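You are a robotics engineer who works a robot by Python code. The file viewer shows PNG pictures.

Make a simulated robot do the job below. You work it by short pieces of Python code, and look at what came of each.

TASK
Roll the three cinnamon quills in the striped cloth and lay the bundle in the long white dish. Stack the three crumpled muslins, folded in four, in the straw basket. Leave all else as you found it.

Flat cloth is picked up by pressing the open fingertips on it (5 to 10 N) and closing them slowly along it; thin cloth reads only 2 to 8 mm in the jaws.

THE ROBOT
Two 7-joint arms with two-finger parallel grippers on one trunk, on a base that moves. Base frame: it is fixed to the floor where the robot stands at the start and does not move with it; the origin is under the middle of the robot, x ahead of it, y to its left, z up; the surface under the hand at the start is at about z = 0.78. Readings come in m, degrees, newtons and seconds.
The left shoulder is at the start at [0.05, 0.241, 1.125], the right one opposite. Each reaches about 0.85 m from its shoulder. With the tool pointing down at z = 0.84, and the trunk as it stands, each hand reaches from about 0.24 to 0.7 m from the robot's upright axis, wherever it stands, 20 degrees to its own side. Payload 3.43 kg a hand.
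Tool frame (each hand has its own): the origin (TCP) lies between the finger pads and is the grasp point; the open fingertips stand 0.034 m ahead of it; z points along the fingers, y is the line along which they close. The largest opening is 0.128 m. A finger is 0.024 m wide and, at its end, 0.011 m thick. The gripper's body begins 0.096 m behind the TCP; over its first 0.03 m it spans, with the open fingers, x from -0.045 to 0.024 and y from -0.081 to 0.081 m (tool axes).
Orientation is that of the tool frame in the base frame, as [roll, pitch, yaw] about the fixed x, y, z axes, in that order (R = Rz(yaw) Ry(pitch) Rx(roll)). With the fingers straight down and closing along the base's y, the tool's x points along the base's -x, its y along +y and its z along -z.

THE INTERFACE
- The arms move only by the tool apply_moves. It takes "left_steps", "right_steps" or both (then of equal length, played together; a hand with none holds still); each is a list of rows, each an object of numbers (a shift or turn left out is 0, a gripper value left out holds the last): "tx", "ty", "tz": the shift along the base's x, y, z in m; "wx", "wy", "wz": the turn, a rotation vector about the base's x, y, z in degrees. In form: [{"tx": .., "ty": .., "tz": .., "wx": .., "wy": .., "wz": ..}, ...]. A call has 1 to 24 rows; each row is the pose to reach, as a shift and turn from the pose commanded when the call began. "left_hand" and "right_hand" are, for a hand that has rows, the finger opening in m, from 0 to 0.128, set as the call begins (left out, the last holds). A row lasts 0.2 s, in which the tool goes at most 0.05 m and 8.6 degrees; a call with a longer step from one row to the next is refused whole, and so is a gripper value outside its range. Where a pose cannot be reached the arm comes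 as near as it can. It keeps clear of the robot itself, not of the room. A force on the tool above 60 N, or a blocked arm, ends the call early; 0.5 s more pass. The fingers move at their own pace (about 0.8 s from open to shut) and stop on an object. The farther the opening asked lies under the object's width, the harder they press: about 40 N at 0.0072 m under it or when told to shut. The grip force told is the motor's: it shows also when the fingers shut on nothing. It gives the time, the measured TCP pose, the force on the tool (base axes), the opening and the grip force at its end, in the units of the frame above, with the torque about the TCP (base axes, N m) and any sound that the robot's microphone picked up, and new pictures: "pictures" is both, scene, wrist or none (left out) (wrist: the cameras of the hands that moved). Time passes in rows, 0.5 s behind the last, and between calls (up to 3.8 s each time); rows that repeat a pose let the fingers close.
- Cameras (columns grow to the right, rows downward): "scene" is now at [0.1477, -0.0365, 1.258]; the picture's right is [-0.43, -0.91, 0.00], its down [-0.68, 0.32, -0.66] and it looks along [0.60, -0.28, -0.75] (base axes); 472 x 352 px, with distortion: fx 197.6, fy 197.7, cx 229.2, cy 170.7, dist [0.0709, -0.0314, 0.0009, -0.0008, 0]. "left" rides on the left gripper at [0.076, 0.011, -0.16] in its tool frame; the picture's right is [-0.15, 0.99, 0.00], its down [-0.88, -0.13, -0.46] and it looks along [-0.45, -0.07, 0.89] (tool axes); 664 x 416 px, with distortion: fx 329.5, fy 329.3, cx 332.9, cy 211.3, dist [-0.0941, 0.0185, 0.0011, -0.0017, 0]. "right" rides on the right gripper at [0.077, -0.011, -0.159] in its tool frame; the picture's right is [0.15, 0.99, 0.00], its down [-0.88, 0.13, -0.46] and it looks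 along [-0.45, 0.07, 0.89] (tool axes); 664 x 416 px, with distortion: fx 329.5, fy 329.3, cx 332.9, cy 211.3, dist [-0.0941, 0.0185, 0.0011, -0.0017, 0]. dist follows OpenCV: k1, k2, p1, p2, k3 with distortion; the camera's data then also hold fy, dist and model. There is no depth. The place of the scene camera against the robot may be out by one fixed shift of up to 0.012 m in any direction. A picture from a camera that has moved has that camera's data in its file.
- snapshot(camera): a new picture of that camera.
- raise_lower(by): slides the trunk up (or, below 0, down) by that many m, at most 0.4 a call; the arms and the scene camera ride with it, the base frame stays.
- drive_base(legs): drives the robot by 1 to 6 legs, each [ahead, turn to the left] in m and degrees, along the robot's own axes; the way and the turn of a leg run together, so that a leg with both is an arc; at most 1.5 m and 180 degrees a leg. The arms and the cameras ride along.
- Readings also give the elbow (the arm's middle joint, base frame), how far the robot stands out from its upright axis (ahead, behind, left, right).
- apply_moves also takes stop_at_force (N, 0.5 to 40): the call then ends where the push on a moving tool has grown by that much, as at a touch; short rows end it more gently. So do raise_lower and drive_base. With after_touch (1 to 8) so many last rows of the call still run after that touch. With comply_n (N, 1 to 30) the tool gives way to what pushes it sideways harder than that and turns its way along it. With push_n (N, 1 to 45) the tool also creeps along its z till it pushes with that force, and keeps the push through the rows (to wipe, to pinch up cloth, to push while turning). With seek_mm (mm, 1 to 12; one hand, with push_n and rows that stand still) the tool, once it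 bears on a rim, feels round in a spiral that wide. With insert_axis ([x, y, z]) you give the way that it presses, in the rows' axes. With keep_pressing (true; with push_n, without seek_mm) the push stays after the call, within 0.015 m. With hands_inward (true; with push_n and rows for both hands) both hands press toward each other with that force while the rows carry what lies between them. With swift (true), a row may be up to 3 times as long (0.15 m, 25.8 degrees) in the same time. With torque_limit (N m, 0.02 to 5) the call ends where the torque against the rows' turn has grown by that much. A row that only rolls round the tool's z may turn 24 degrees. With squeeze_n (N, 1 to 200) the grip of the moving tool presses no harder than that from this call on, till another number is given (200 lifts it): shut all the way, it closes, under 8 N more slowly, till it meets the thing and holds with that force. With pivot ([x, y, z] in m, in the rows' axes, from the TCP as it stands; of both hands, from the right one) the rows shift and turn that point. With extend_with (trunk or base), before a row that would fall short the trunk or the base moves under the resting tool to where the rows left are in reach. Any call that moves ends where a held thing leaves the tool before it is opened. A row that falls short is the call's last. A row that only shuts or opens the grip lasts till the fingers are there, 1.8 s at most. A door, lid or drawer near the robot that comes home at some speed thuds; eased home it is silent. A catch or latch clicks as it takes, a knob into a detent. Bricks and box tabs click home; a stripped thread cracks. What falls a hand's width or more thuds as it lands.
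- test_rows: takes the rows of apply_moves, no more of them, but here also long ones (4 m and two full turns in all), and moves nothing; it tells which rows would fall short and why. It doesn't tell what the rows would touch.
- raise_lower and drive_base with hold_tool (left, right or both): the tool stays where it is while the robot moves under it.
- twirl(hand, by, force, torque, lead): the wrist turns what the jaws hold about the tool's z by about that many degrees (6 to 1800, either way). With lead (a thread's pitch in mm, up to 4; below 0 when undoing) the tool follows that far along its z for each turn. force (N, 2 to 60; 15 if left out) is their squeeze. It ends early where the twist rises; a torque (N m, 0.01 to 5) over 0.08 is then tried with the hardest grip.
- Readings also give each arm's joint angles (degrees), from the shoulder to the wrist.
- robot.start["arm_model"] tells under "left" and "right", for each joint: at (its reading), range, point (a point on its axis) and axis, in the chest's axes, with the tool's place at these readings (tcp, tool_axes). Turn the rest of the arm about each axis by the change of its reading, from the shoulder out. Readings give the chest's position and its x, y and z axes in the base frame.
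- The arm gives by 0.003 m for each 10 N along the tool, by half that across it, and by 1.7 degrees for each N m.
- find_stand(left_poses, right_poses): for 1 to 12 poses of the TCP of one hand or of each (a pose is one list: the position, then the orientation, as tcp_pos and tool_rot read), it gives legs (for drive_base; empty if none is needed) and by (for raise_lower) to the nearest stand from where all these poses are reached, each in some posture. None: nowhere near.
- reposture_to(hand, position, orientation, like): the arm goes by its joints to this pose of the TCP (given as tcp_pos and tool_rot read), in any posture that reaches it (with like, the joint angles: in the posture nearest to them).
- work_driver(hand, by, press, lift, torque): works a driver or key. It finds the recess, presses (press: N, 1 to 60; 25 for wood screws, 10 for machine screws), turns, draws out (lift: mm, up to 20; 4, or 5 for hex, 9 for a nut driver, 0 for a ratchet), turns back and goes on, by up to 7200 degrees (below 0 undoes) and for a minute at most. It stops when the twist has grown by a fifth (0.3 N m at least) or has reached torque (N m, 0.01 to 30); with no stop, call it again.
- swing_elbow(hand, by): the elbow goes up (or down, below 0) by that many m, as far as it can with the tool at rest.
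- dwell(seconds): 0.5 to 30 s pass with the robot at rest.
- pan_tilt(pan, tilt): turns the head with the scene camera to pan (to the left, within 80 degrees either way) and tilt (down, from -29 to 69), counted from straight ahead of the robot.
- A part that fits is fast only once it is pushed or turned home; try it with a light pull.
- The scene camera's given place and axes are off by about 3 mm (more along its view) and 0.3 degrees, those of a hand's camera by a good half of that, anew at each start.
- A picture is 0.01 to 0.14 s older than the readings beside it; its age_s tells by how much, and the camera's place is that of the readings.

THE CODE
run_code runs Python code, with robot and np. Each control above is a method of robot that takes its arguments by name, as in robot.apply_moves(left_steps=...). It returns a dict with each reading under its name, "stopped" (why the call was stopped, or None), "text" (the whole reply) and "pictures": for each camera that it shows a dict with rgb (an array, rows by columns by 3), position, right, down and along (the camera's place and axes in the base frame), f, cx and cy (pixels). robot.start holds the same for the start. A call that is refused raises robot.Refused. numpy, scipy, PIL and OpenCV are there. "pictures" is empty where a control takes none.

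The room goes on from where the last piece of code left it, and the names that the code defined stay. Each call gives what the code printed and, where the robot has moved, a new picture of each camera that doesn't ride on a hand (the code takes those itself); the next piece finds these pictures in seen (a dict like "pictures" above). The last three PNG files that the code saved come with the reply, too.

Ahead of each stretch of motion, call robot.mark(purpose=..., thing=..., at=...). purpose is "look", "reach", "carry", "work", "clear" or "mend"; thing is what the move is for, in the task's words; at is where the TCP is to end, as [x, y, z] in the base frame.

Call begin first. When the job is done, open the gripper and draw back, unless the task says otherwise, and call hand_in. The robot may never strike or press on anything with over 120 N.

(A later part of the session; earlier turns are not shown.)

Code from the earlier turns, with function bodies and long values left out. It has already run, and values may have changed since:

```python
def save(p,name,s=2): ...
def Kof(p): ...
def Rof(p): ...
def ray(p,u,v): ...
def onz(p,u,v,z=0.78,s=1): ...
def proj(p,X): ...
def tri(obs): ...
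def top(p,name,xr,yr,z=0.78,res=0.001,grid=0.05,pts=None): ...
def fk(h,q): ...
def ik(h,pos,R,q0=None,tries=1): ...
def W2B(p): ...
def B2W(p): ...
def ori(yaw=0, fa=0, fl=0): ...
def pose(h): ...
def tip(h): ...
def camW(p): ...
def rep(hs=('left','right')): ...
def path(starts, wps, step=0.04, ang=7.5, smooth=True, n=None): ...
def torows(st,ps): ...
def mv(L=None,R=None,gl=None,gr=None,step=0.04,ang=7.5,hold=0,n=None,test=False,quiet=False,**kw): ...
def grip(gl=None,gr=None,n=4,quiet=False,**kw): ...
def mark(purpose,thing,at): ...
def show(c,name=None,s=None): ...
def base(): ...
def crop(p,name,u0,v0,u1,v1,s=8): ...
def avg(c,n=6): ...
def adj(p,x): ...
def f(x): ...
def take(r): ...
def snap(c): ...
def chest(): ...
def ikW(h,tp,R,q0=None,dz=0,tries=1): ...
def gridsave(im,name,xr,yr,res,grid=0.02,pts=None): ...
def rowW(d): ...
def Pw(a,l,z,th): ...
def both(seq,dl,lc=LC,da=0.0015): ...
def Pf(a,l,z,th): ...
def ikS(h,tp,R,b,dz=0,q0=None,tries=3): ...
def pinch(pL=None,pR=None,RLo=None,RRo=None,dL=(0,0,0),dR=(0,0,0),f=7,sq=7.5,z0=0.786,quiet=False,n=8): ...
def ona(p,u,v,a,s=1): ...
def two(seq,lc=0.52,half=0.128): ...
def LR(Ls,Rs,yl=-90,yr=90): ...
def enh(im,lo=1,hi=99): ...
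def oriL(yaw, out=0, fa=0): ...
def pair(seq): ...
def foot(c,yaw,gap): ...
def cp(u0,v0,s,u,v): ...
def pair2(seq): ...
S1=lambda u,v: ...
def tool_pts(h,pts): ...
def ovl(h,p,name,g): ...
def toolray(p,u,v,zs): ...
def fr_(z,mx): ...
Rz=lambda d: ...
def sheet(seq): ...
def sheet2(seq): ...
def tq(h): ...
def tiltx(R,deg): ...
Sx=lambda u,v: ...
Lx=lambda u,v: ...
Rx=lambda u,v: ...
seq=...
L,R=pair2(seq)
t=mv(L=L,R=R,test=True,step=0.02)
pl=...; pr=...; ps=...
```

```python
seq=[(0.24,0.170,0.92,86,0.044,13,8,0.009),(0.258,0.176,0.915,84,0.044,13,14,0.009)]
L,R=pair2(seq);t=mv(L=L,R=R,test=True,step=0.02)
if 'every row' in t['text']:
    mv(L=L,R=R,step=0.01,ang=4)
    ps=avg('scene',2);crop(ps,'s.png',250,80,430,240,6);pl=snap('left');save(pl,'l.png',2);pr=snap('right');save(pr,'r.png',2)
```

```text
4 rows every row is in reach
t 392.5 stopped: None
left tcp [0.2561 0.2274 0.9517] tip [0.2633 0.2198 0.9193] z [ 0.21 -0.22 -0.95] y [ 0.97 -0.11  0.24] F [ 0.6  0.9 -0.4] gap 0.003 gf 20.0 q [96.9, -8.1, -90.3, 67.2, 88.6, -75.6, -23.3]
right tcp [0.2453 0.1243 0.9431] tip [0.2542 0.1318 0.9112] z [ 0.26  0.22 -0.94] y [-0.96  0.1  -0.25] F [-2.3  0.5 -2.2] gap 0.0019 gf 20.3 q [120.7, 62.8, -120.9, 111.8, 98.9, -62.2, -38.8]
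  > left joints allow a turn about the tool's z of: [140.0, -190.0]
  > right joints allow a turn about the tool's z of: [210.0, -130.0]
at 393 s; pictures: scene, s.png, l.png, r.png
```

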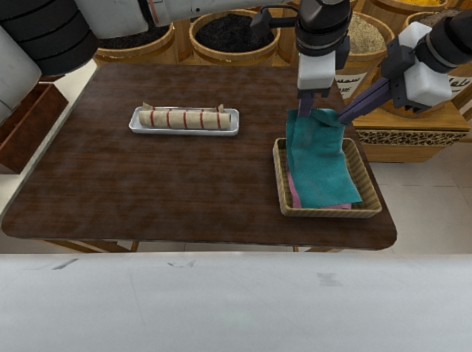

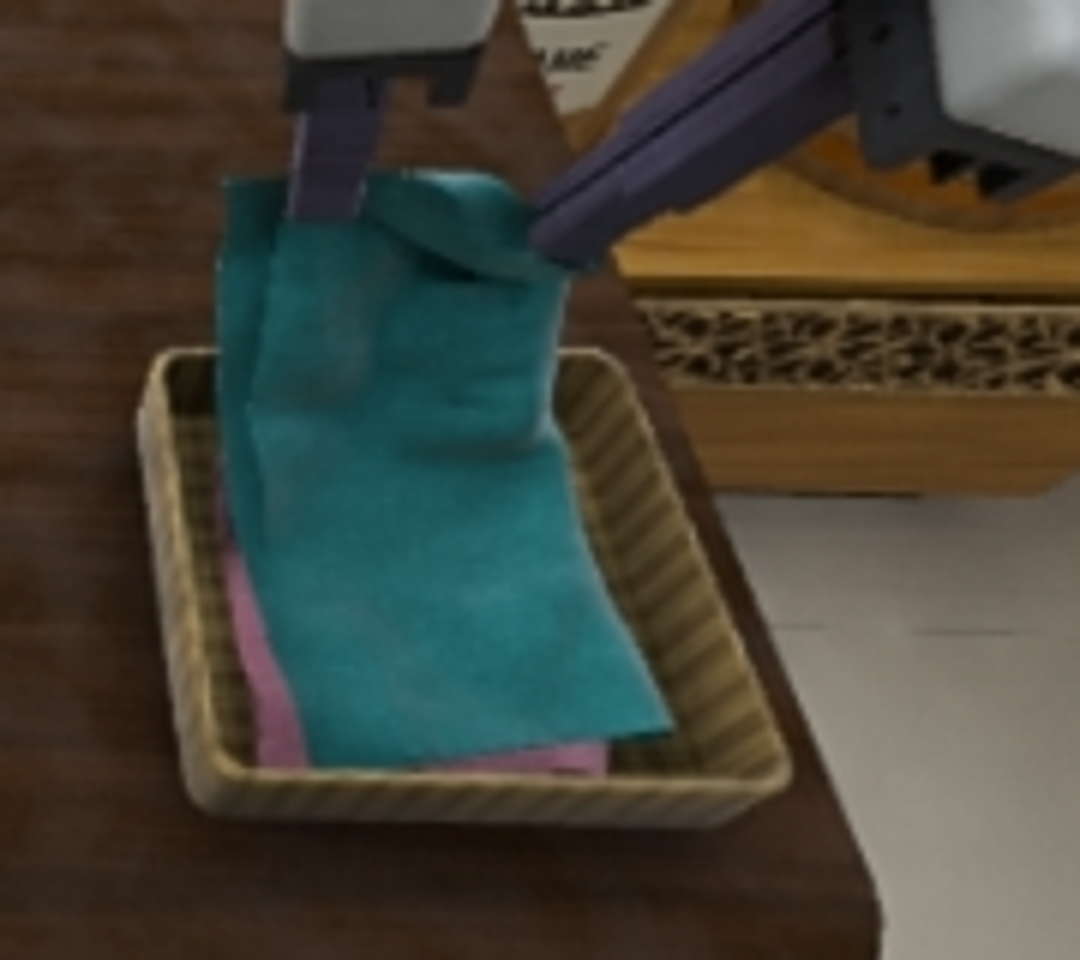

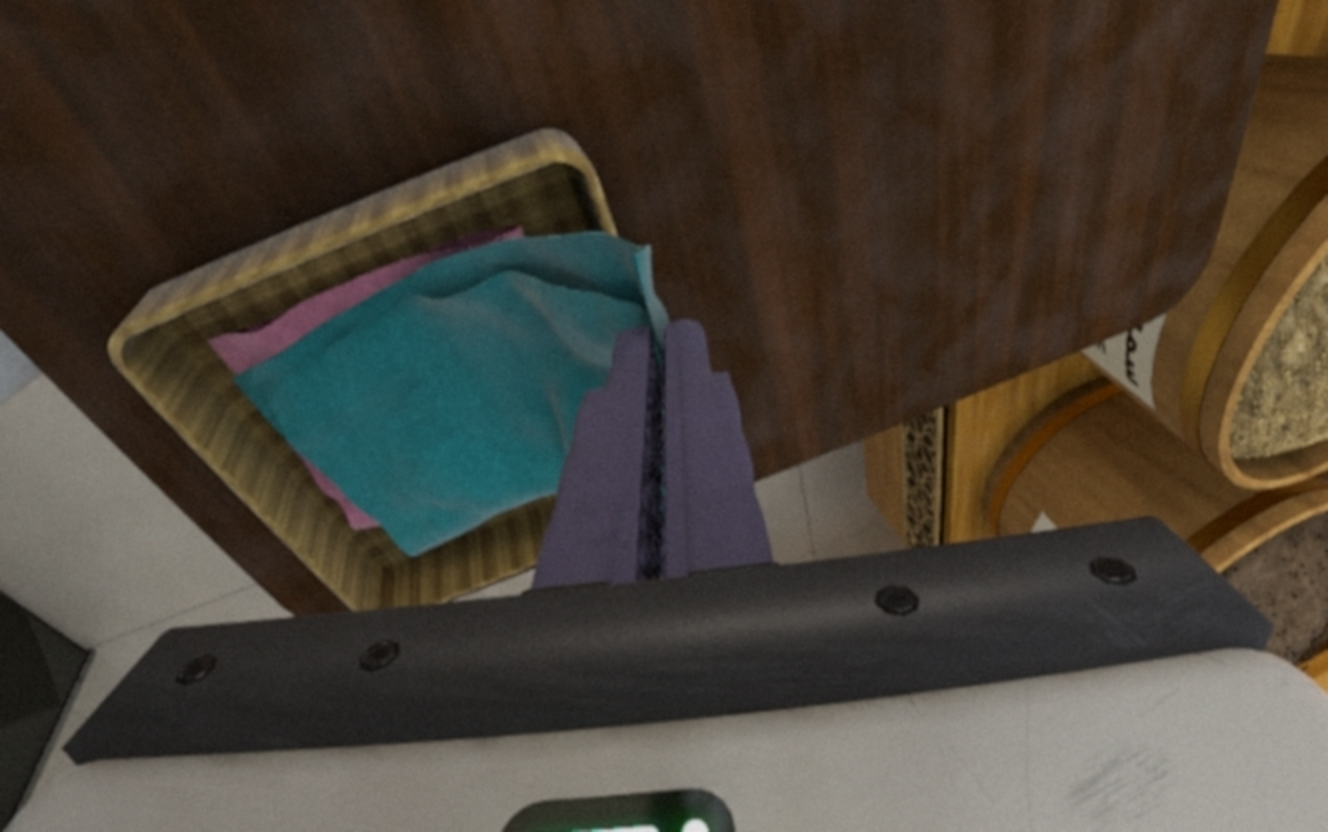

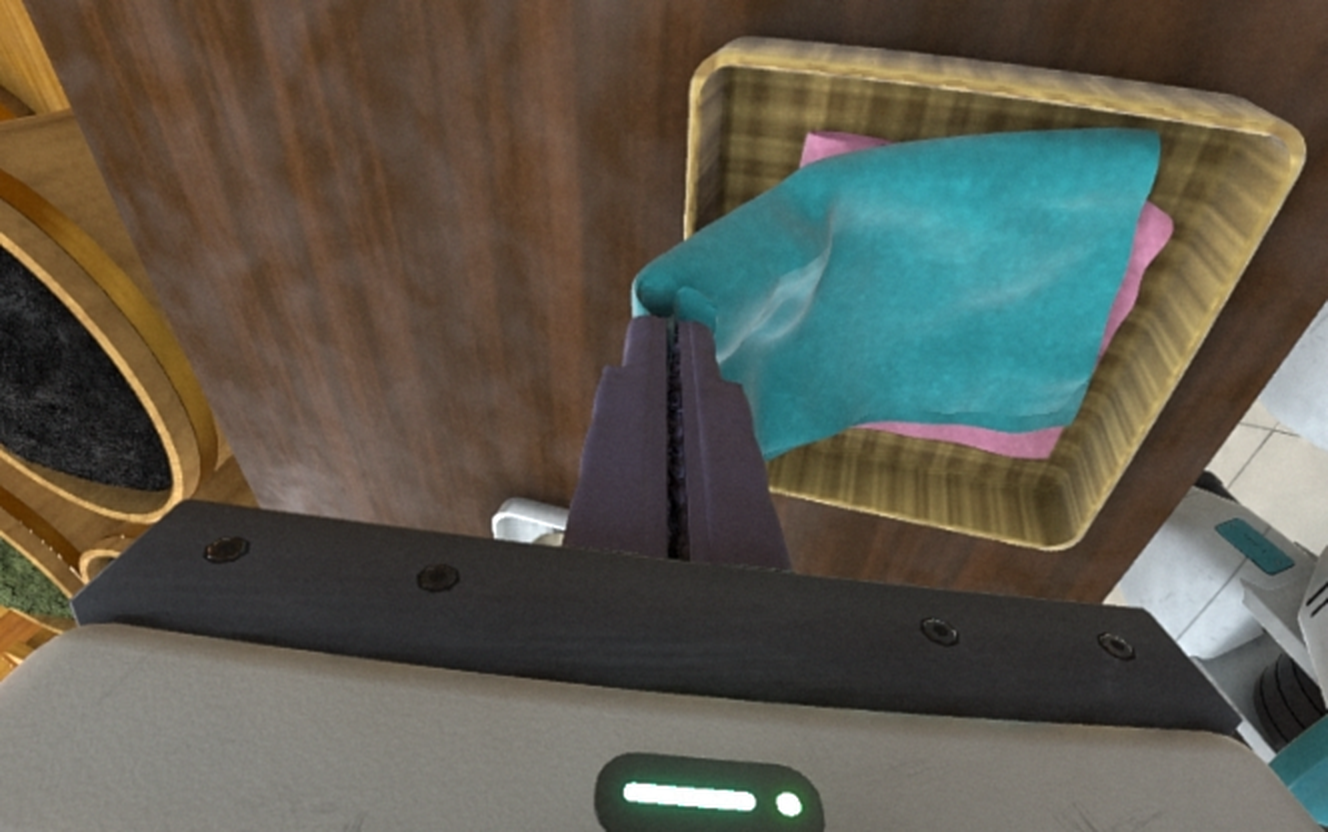

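```python
print('D',tri([(pl,235,377,2),(pr,1072,425,2)]));print('C',tri([(pl,411,557,2),(pr,1160,133,2)]))
print('left edge',[onz(pl,u,v,0.80,2).round(3) for u,v in[(235,377),(300,340),(380,292),(440,258)]])
print('right edge',[onz(pr,u,v,0.80,2).round(3) for u,v in[(1160,131),(1080,127),(980,132),(900,142)]])
print('pink',tri([(pl,208,340,2),(pr,1050,458,2)]),onz(pl,521,227,0.795,2),onz(pr,808,133,0.795,2))
```

```text
D (array([0.072604  , 0.20947086, 0.78195275]), [np.float64(0.0011086356743099876), np.float64(0.0011086356743100292)])
C (array([0.09595892, 0.0679212 , 0.79263863]), [np.float64(0.004071234038262544), np.float64(0.004071234038262569)])
left edge [array([0.081, 0.217, 0.8  ]), array([0.117, 0.222, 0.8  ]), array([0.161, 0.229, 0.8  ]), array([0.192, 0.234, 0.8  ])]
right edge [array([0.103, 0.065, 0.8  ]), array([0.131, 0.068, 0.8  ]), array([0.165, 0.076, 0.8  ]), array([0.193, 0.084, 0.8  ])]
pink (array([0.07454451, 0.23191497, 0.78310604]), [np.float64(0.0014090677907395907), np.float64(0.0014090677907395437)]) [0.23006734 0.2325379  0.795     ] [0.22874178 0.08723784 0.795     ]
at 393 s; pictures: none, as the robot has not moved
```

```python
seq=[(0.227,0.154,0.916,97,0.044,13,6,0.009),(0.192,0.147,0.876,100,0.044,13,5,0.006),(0.16,0.140,0.84,102,0.044,13,4,0.003),(0.139,0.136,0.818,104,0.044,13,3,0.0)]
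L,R=pair2(seq);t=mv(L=L,R=R,test=True,step=0.015)
if 'every row' in t['text']:
    mark('work','teal muslin: second fold in the basket',[0.128,0.179,0.818])
    mv(L=L,R=R,step=0.015,ang=5)
    ps=avg('scene',2);crop(ps,'s.png',250,100,410,230,7);pl=snap('left');save(pl,'l.png',2);pr=snap('right');save(pr,'r.png',2)
```

```text
14 rows every row is in reach
t 395.9 stopped: None
left tcp [0.1242 0.1858 0.8515] tip [0.1277 0.1786 0.8185] z [ 0.1  -0.21 -0.97] y [0.97 0.24 0.05] F [0.7 2.4 0.1] gap 0.003 gf 20.6 q [88.4, -13.3, -97.5, 82.0, 82.3, -70.9, 18.8]
right tcp [0.1491 0.0863 0.8507] tip [0.1488 0.0937 0.8175] z [-0.01  0.22 -0.98] y [-0.97 -0.24 -0.04] F [-1.4 -0.7  0.9] gap 0.0019 gf 20.2 q [110.2, 72.5, -122.9, 116.5, 99.6, -67.1, -63.3]
  > left joints allow a turn about the tool's z of: [190.0, -160.0]
  > right joints allow a turn about the tool's z of: [230.0, -110.0]
at 396 s; pictures: scene, s.png, l.png, r.png
```

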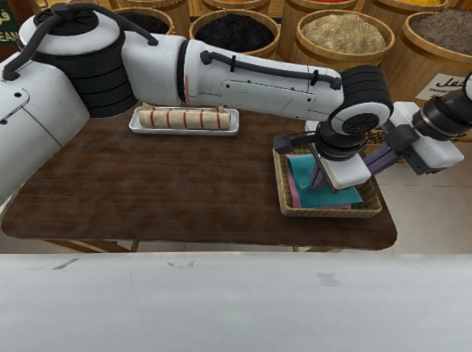

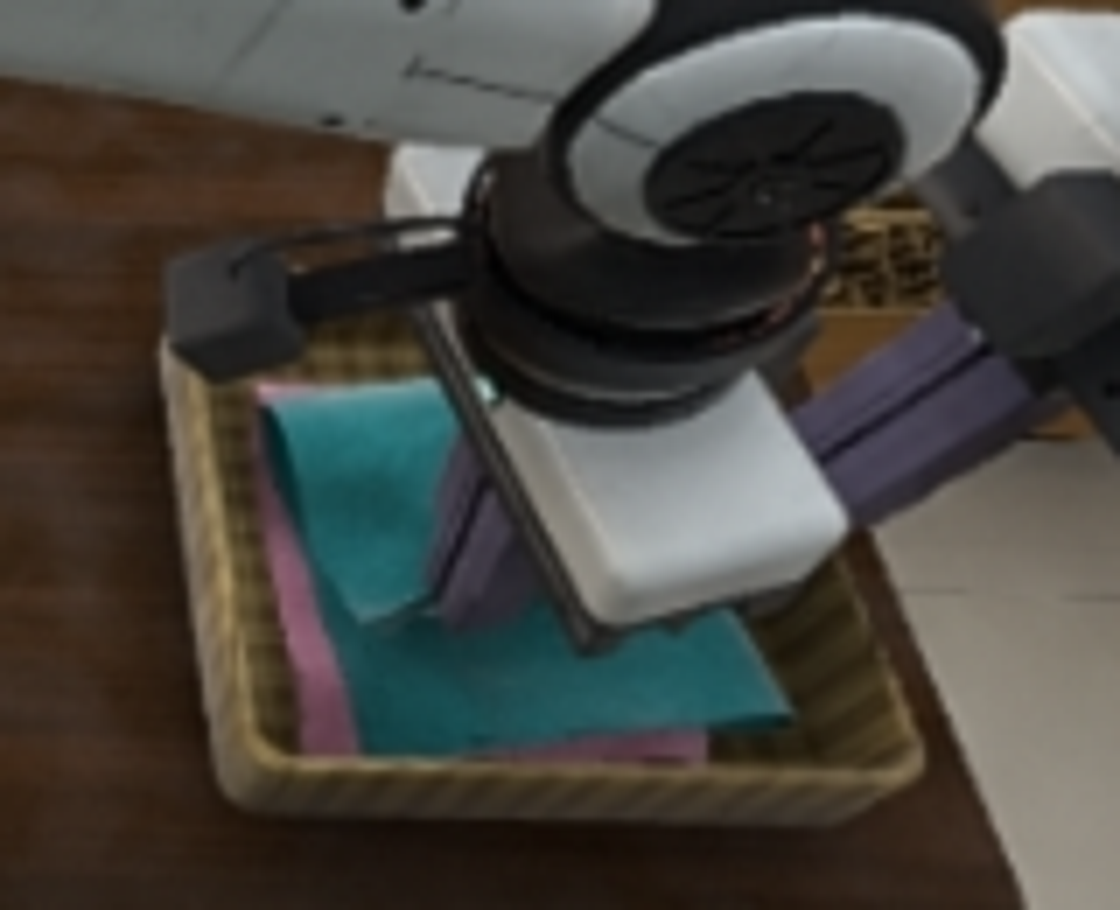

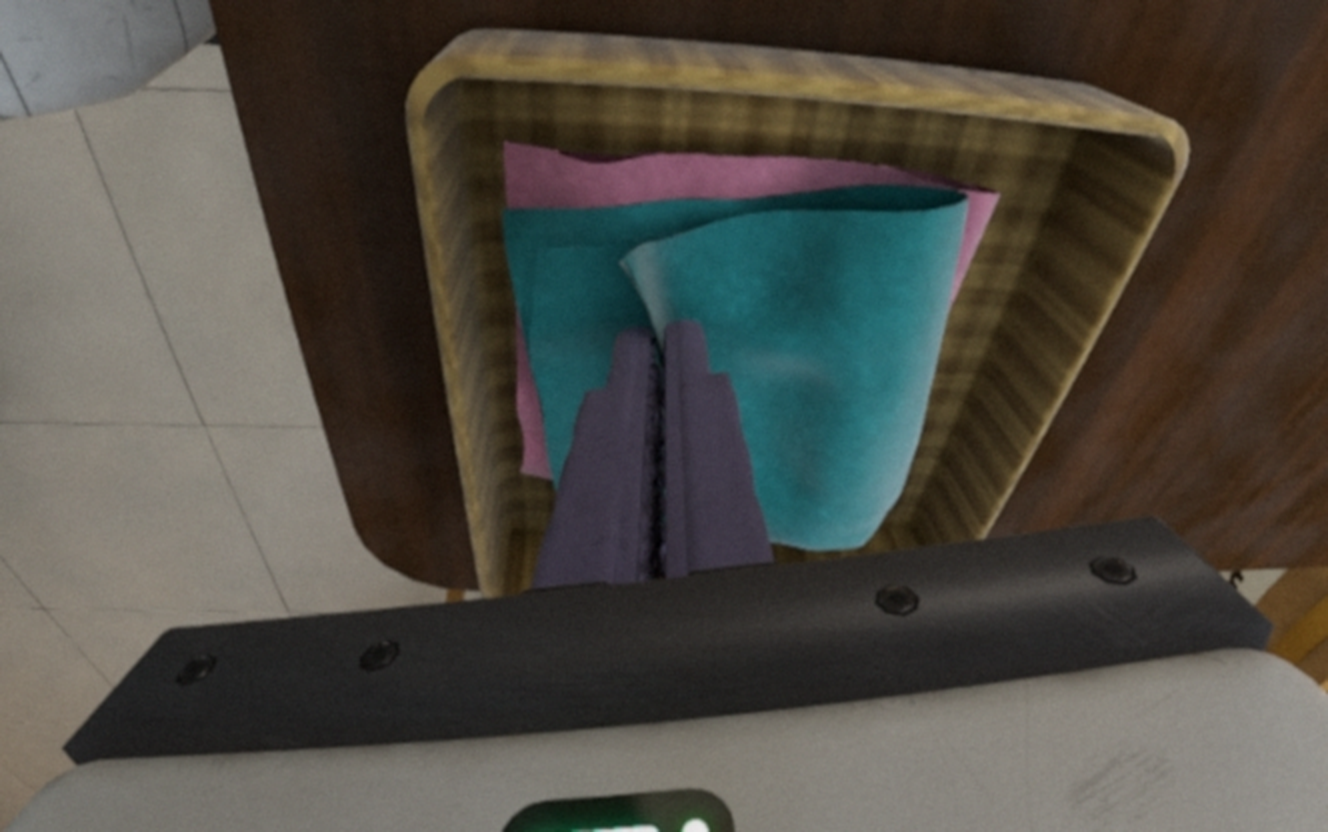

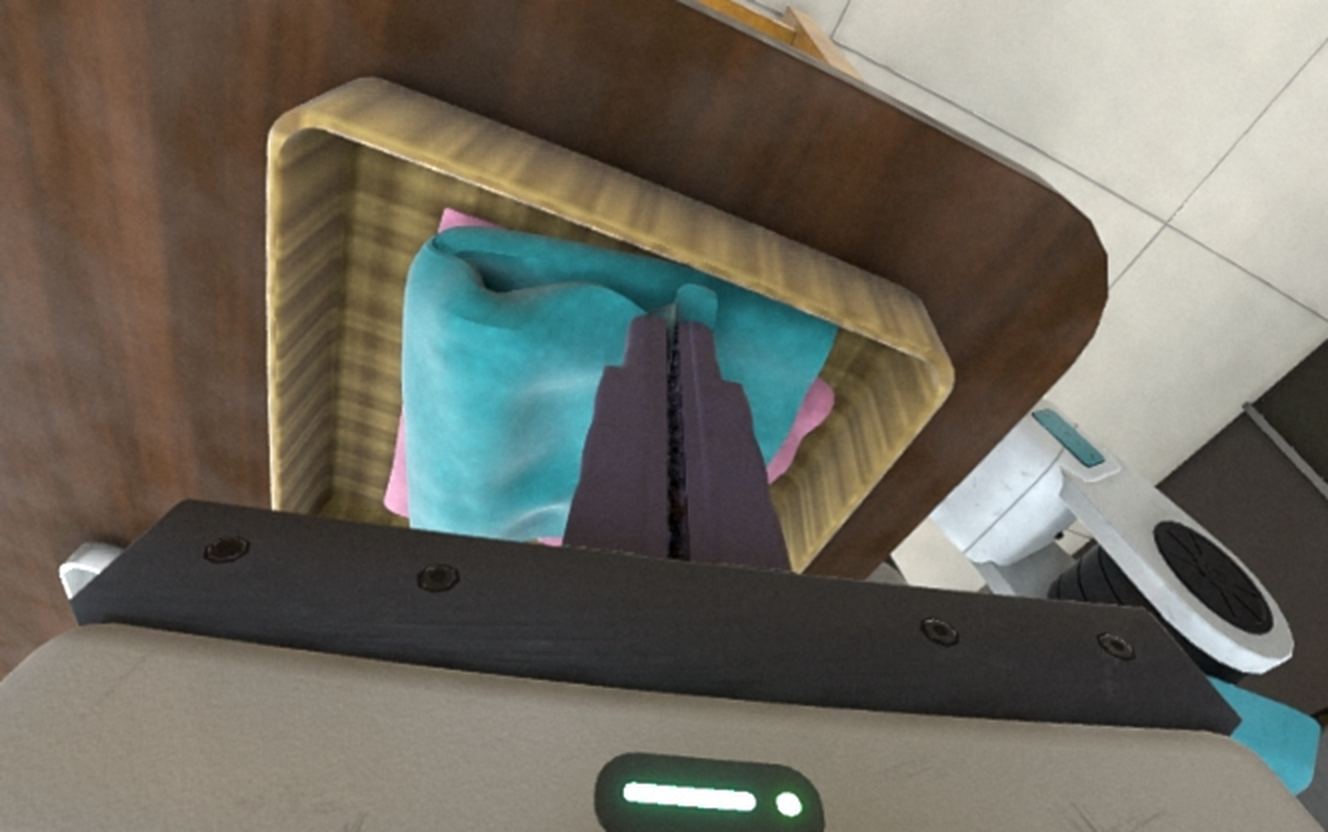

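```python
print('fold L',tri([(pl,966,197,2),(ps,*[2*x+.5 for x in cp(250,100,7,265,405)],2)]),onz(pl,966,197,0.805,2))
print('fold R',tri([(pl,862,548,2),(pr,425,245,2)]),onz(pr,410,270,0.81,2))
print('D',onz(pl,504,210,0.792,2),'inner D',onz(pl,525,248,0.794,2),'top corner',onz(pl,620,263,0.825,2))
```

```text
fold L (array([0.20890898, 0.23648623, 0.81471729]), [np.float64(0.0008593068688074092), np.float64(0.0008593068688075001)]) [0.21481691 0.23418244 0.805     ]
fold R (array([0.22452884, 0.08379717, 0.81701157]), [np.float64(0.0024090445181147732), np.float64(0.0024090445181147455)]) [0.23195351 0.09937831 0.81      ]
D [0.07560133 0.21449091 0.792     ] inner D [0.08182794 0.20309599 0.794     ] top corner [0.11026136 0.21461782 0.825     ]
at 396 s; pictures: none, as the robot has not moved
```

```python
ax=np.array([np.cos(np.radians(11)),np.sin(np.radians(11)),0])
L,R=pair2([(0.131,0.1345,0.797,103,0.044,12,0,-0.002)]);mv(L=L,R=R,step=0.012)
fr=[0.0,0.3,0.65,0.9,1]
take(robot.apply_moves(left_steps=[rowW(-ax*0.013*k) for k in fr],right_steps=[rowW(-ax*0.018*k+np.array([0,0,-0.003*k])) for k in fr],left_hand=0.03,right_hand=0.038));rep()
mark('clear','teal muslin',tip('left')+[0.02,0.004,0.045])
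tl,tr=tip('left'),tip('right')
mv(L=[(tl+[0,0.002,0.035],pose('left')[1]),(tl+[0.012,0.01,0.05],pose('left')[1])],R=[(tr+[0,0,0.03],pose('right')[1]),(tr+[0.012,0.002,0.05],pose('right')[1])],step=0.02)
ps=avg('scene',2);crop(ps,'s.png',250,100,410,230,7);pl=avg('left',2);save(pl,'l.png',2);pr=avg('right',2);save(pr,'r.png',2)
```

```text
t 396.8 stopped: None
left tcp [0.1198 0.1844 0.8296] tip [0.1217 0.1774 0.7964] z [ 0.06 -0.21 -0.98] y [0.97 0.23 0.01] F [1.7 1.7 0.5] gap 0.003 gf 20.5 q [85.4, -14.1, -98.5, 79.1, 83.0, -70.2, 16.1]
right tcp [0.1425 0.0842 0.8315] tip [0.141  0.0911 0.7982] z [-0.04  0.2  -0.98] y [-0.97 -0.23 -0.  ] F [-1.  -0.1  1.6] gap 0.0019 gf 20.9 q [107.7, 71.3, -123.8, 115.6, 98.7, -66.1, -62.1]
  > left joints allow a turn about the tool's z of: [180.0, -160.0]
  > right joints allow a turn about the tool's z of: [230.0, -110.0]
t 399.0 stopped: None
left tcp [0.1076 0.1821 0.829 ] tip [0.1092 0.175  0.7958] z [ 0.05 -0.21 -0.98] y [0.97 0.23 0.  ] F [ 2.5  3.2 -0.8] gap 0.03 gf 0.0 q [86.3, -14.6, -99.3, 80.6, 84.0, -69.5, 18.1]
right tcp [0.1248 0.081  0.8284] tip [0.1233 0.088  0.7951] z [-0.04  0.2  -0.98] y [-0.97 -0.23 -0.  ] F [1.4 0.4 0. ] gap 0.0379 gf 0.3 q [108.0, 74.6, -124.2, 119.1, 96.7, -66.7, -61.2]
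  > left joints allow a turn about the tool's z of: [190.0, -160.0]
  > right joints allow a turn about the tool's z of: [230.0, -110.0]
t 400.3 stopped: None
left tcp [0.1192 0.1918 0.8788] tip [0.1208 0.1847 0.8456] z [ 0.05 -0.21 -0.98] y [ 0.97  0.23 -0.  ] F [ 0.4  1.7 -0.4] gap 0.03 gf 0.0 q [90.4, -12.1, -93.9, 82.1, 87.6, -74.2, 16.2]
right tcp [0.137  0.0827 0.8785] tip [0.1355 0.0896 0.8452] z [-0.04  0.2  -0.98] y [-0.97 -0.23 -0.  ] F [-0.3  0.6 -0.9] gap 0.0379 gf 0.0 q [112.3, 74.2, -119.1, 118.1, 102.3, -74.4, -61.4]
  > left joints allow a turn about the tool's z of: [180.0, -160.0]
  > right joints allow a turn about the tool's z of: [230.0, -110.0]
at 400 s; pictures: scene, s.png, l.png, r.png
```

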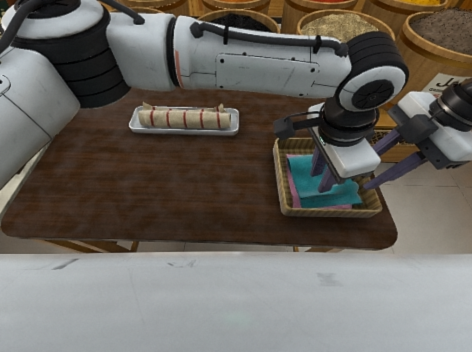

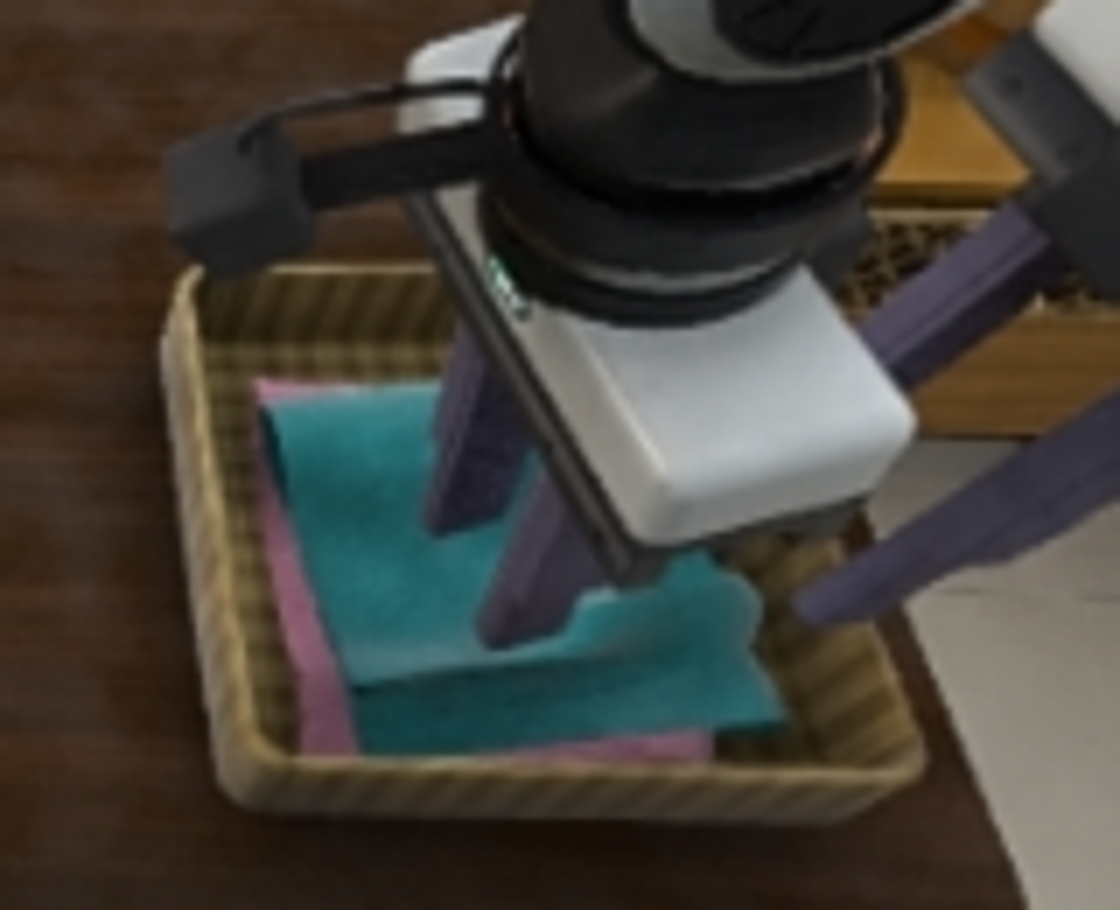

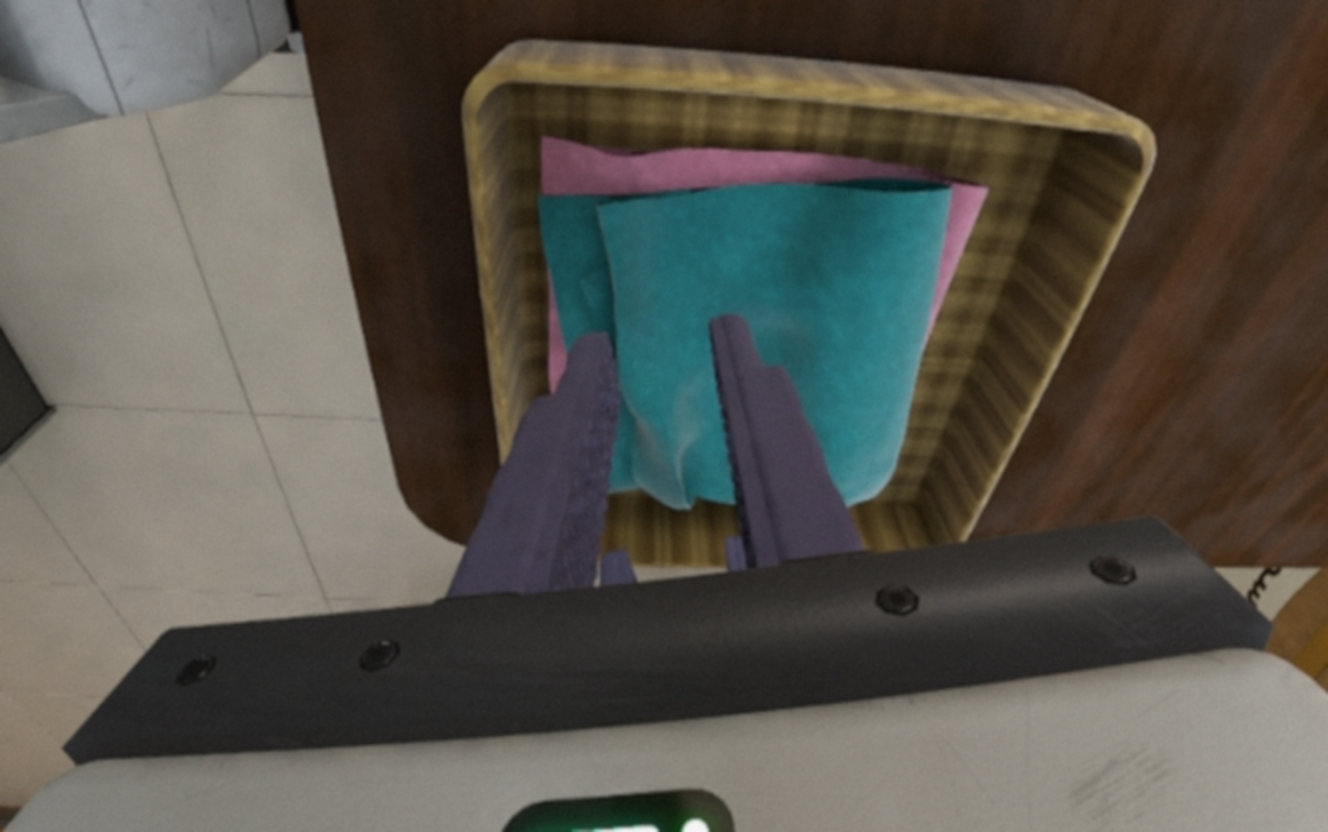

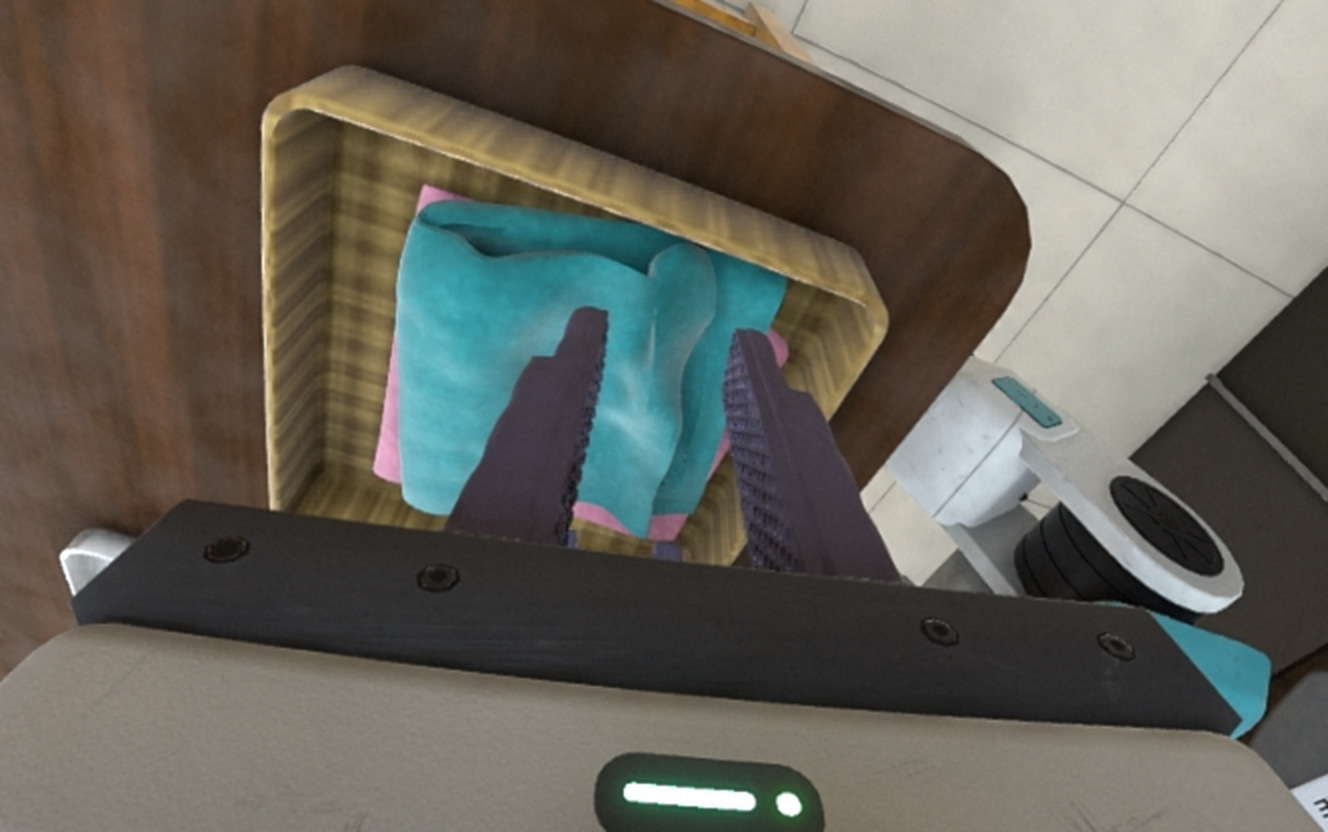

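```python
print(tri([(pl,597,207,2),(pr,642,537,2)]),tri([(pl,688,510,2),(pr,652,265,2)]))
L,R=pair([(0.166,0.146,0.835,101,0.048,10,0),(0.169,0.147,0.7935,101,0.049,10,0)])
t=mv(L=L,R=R,test=True)
if 'every row' in t['text']:
    mark('work','teal muslin: smooth the hem',[0.137,0.19,0.794])
    mv(L=L,R=R,gl=0.04,gr=0.04,step=0.018)
    fr=[0.0,0.3,0.65,0.9,1]
    take(robot.apply_moves(left_steps=[rowW(-ax*0.022*k) for k in fr],right_steps=[rowW(-ax*0.024*k) for k in fr],left_hand=0.084,right_hand=0.088));rep()
    mark('clear','teal muslin',tip('left')+[0.01,0.004,0.07])
    tl,tr=tip('left'),tip('right')
    mv(L=[(tl+[0.004,0.003,0.075],pose('left')[1])],R=[(tr+[0.004,0.0,0.075],pose('right')[1])],step=0.03)
    ps=avg('scene',2);pl=avg('left',2);save(pl,'l.png',2);pr=avg('right',2);save(pr,'r.png',2)
```

```text
(array([0.09706899, 0.21665928, 0.80181942]), [np.float64(0.0019606608304581358), np.float64(0.0019606608304581783)]) (array([0.14341815, 0.07680497, 0.80697173]), [np.float64(0.0025005162574038143), np.float64(0.002500516257403801)])
4 rows every row is in reach
t 402.2 stopped: None
left tcp [0.1579 0.2011 0.8273] tip [0.1592 0.1953 0.7938] z [ 0.04 -0.17 -0.98] y [0.98 0.19 0.01] F [0.  2.7 0.3] gap 0.04 gf 0.1 q [85.6, -13.4, -98.5, 71.9, 87.0, -71.6, 5.1]
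right tcp [0.1793 0.0935 0.8273] tip [0.1783 0.0992 0.7938] z [-0.03  0.17 -0.99] y [-0.98 -0.19 -0.  ] F [-0.9 -0.1  1.6] gap 0.04 gf 0.1 q [105.2, 63.7, -122.0, 108.9, 99.4, -65.2, -59.2]
  > left joints allow a turn about the tool's z of: [170.0, -170.0]
  > right joints allow a turn about the tool's z of: [230.0, -110.0]
t 404.5 stopped: None
left tcp [0.137  0.197  0.8273] tip [0.1384 0.1913 0.7938] z [ 0.04 -0.17 -0.98] y [0.98 0.19 0.01] F [-0.   2.5  1.7] gap 0.0838 gf 0.0 q [85.7, -13.7, -98.7, 75.7, 85.7, -71.7, 9.4]
right tcp [0.1563 0.0887 0.8264] tip [0.1552 0.0944 0.7929] z [-0.03  0.17 -0.99] y [-0.98 -0.19 -0.  ] F [ 1.2 -0.2 -0.1] gap 0.0881 gf 0.0 q [105.7, 67.9, -122.4, 114.0, 96.7, -65.8, -57.5]
  > left joints allow a turn about the tool's z of: [180.0, -160.0]
  > right joints allow a turn about the tool's z of: [230.0, -110.0]
t 405.8 stopped: None
left tcp [0.1403 0.2001 0.902 ] tip [0.1416 0.1943 0.8685] z [ 0.04 -0.17 -0.98] y [0.98 0.19 0.01] F [ 0.1  2.5 -1.2] gap 0.0838 gf 0.1 q [93.1, -12.4, -92.2, 77.4, 91.6, -78.0, 8.9]
right tcp [0.1601 0.0885 0.9017] tip [0.1591 0.0942 0.8682] z [-0.03  0.17 -0.99] y [-0.98 -0.19 -0.  ] F [-0.2  0.3 -1.5] gap 0.0881 gf 0.1 q [115.0, 69.2, -118.4, 114.7, 104.1, -76.6, -57.7]
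  > left joints allow a turn about the tool's z of: [180.0, -160.0]
  > right joints allow a turn about the tool's z of: [230.0, -110.0]
at 406 s; pictures: scene, l.png, r.png
```

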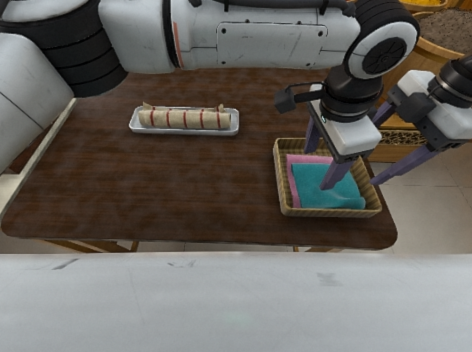

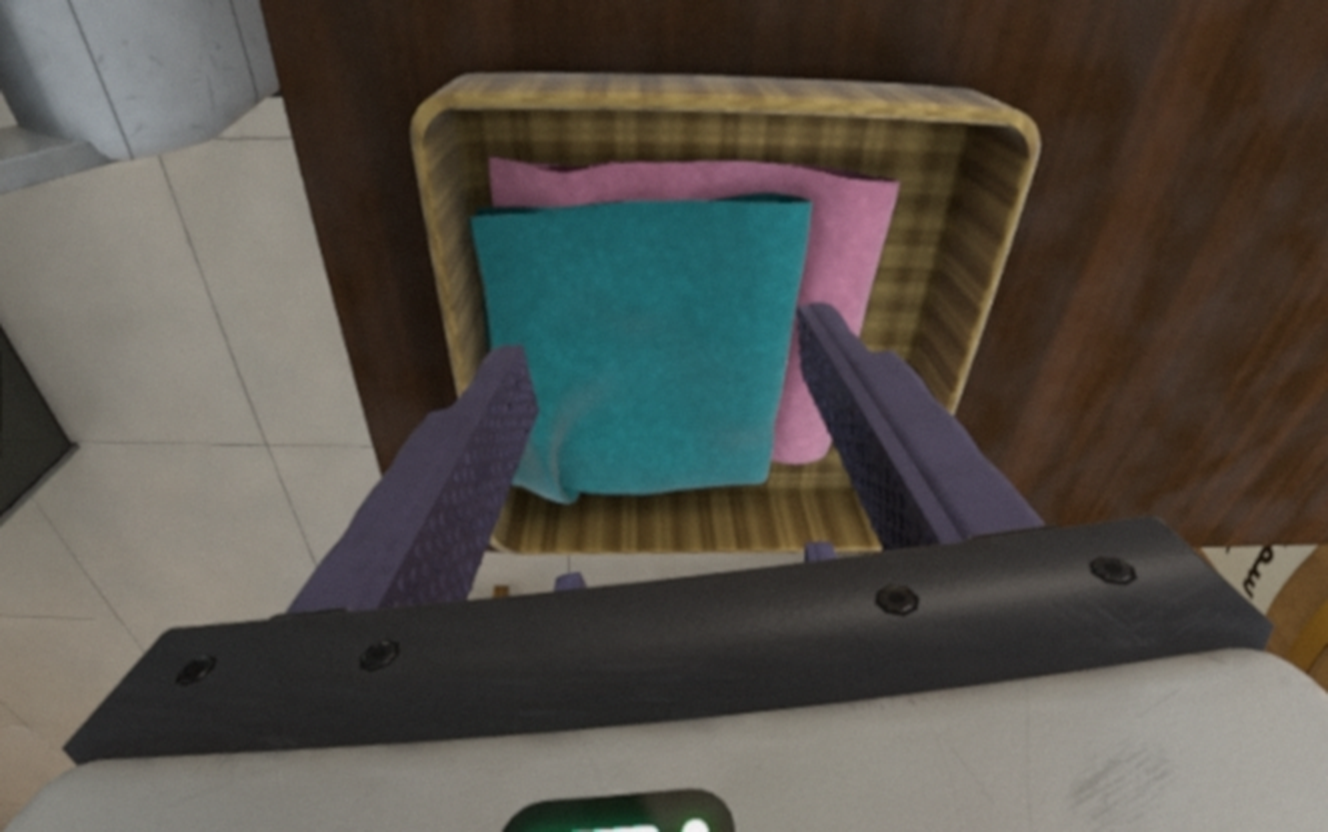

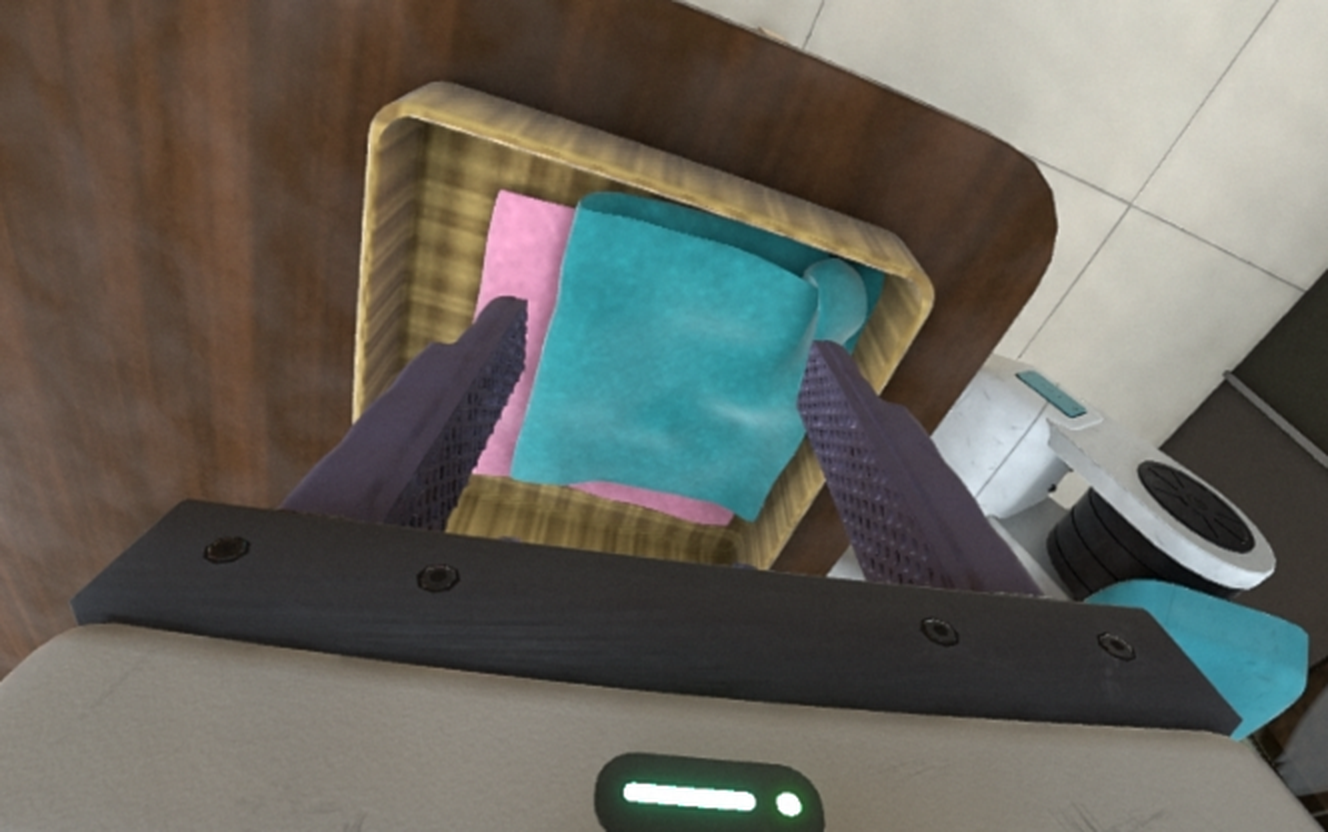

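```python
top(pl,'t0.png',(0.04,0.28),(0.03,0.27),z=0.795,res=0.0004,grid=0.02)
L,R=pair([(0.140,0.142,0.82,100,0.05,10,0),(0.140,0.142,0.7932,100,0.05,10,0)])
L2,R2=pair([(0.155,0.155,0.7932,97,0.05,10,0)])
t=mv(L=L+L2,R=R+R2,test=True)
if 'every row' in t['text']:
    mark('work','teal muslin: square it on the stack',[0.149,0.205,0.793])
    mv(L=L,R=R,step=0.022)
    mv(L=L2,R=R2,step=0.007)
    mark('clear','teal muslin',[0.15,0.21,0.88])
    L3,R3=pair([(0.155,0.157,0.88,96,0.052,10,0)]);mv(L=L3,R=R3,step=0.03,quiet=True)
    pl=avg('left',2);save(pl,'l.png',2);pr=avg('right',2);save(pr,'r.png',2)
```

```text
4 rows every row is in reach
t 407.3 stopped: None
left tcp [0.1307 0.1967 0.8273] tip [0.1316 0.1909 0.7938] z [ 0.03 -0.17 -0.99] y [ 0.99  0.17 -0.  ] F [0.3 1.9 1.7] gap 0.0837 gf 0.1 q [85.2, -13.7, -98.1, 76.1, 85.7, -72.4, 8.7]
right tcp [0.1496 0.0876 0.8266] tip [0.1486 0.0935 0.7931] z [-0.03  0.17 -0.98] y [-0.98 -0.18 -0.  ] F [-0.6  1.9  2.1] gap 0.0881 gf 0.7 q [106.8, 69.2, -123.6, 115.3, 96.6, -65.5, -56.7]
  > left joints allow a turn about the tool's z of: [180.0, -160.0]
  > right joints allow a turn about the tool's z of: [230.0, -110.0]
t 408.6 stopped: None
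left tcp [0.1481 0.2103 0.8265] tip [0.1487 0.2044 0.793 ] z [ 0.02 -0.17 -0.98] y [ 0.99  0.12 -0.01] F [ 1.3  1.8 -0.4] gap 0.0838 gf 0.1 q [85.9, -11.3, -98.6, 75.4, 87.8, -71.5, 2.4]
right tcp [0.162  0.0989 0.8273] tip [0.1611 0.1047 0.7938] z [-0.03  0.17 -0.98] y [-0.99 -0.13  0.  ] F [-1.4 -0.2 -0.2] gap 0.0881 gf 0.4 q [106.1, 65.9, -122.7, 113.5, 97.4, -64.9, -52.7]
  > left joints allow a turn about the tool's z of: [170.0, -170.0]
  > right joints allow a turn about the tool's z of: [220.0, -120.0]
at 410 s; pictures: scene, t0.png, l.png, r.png
```

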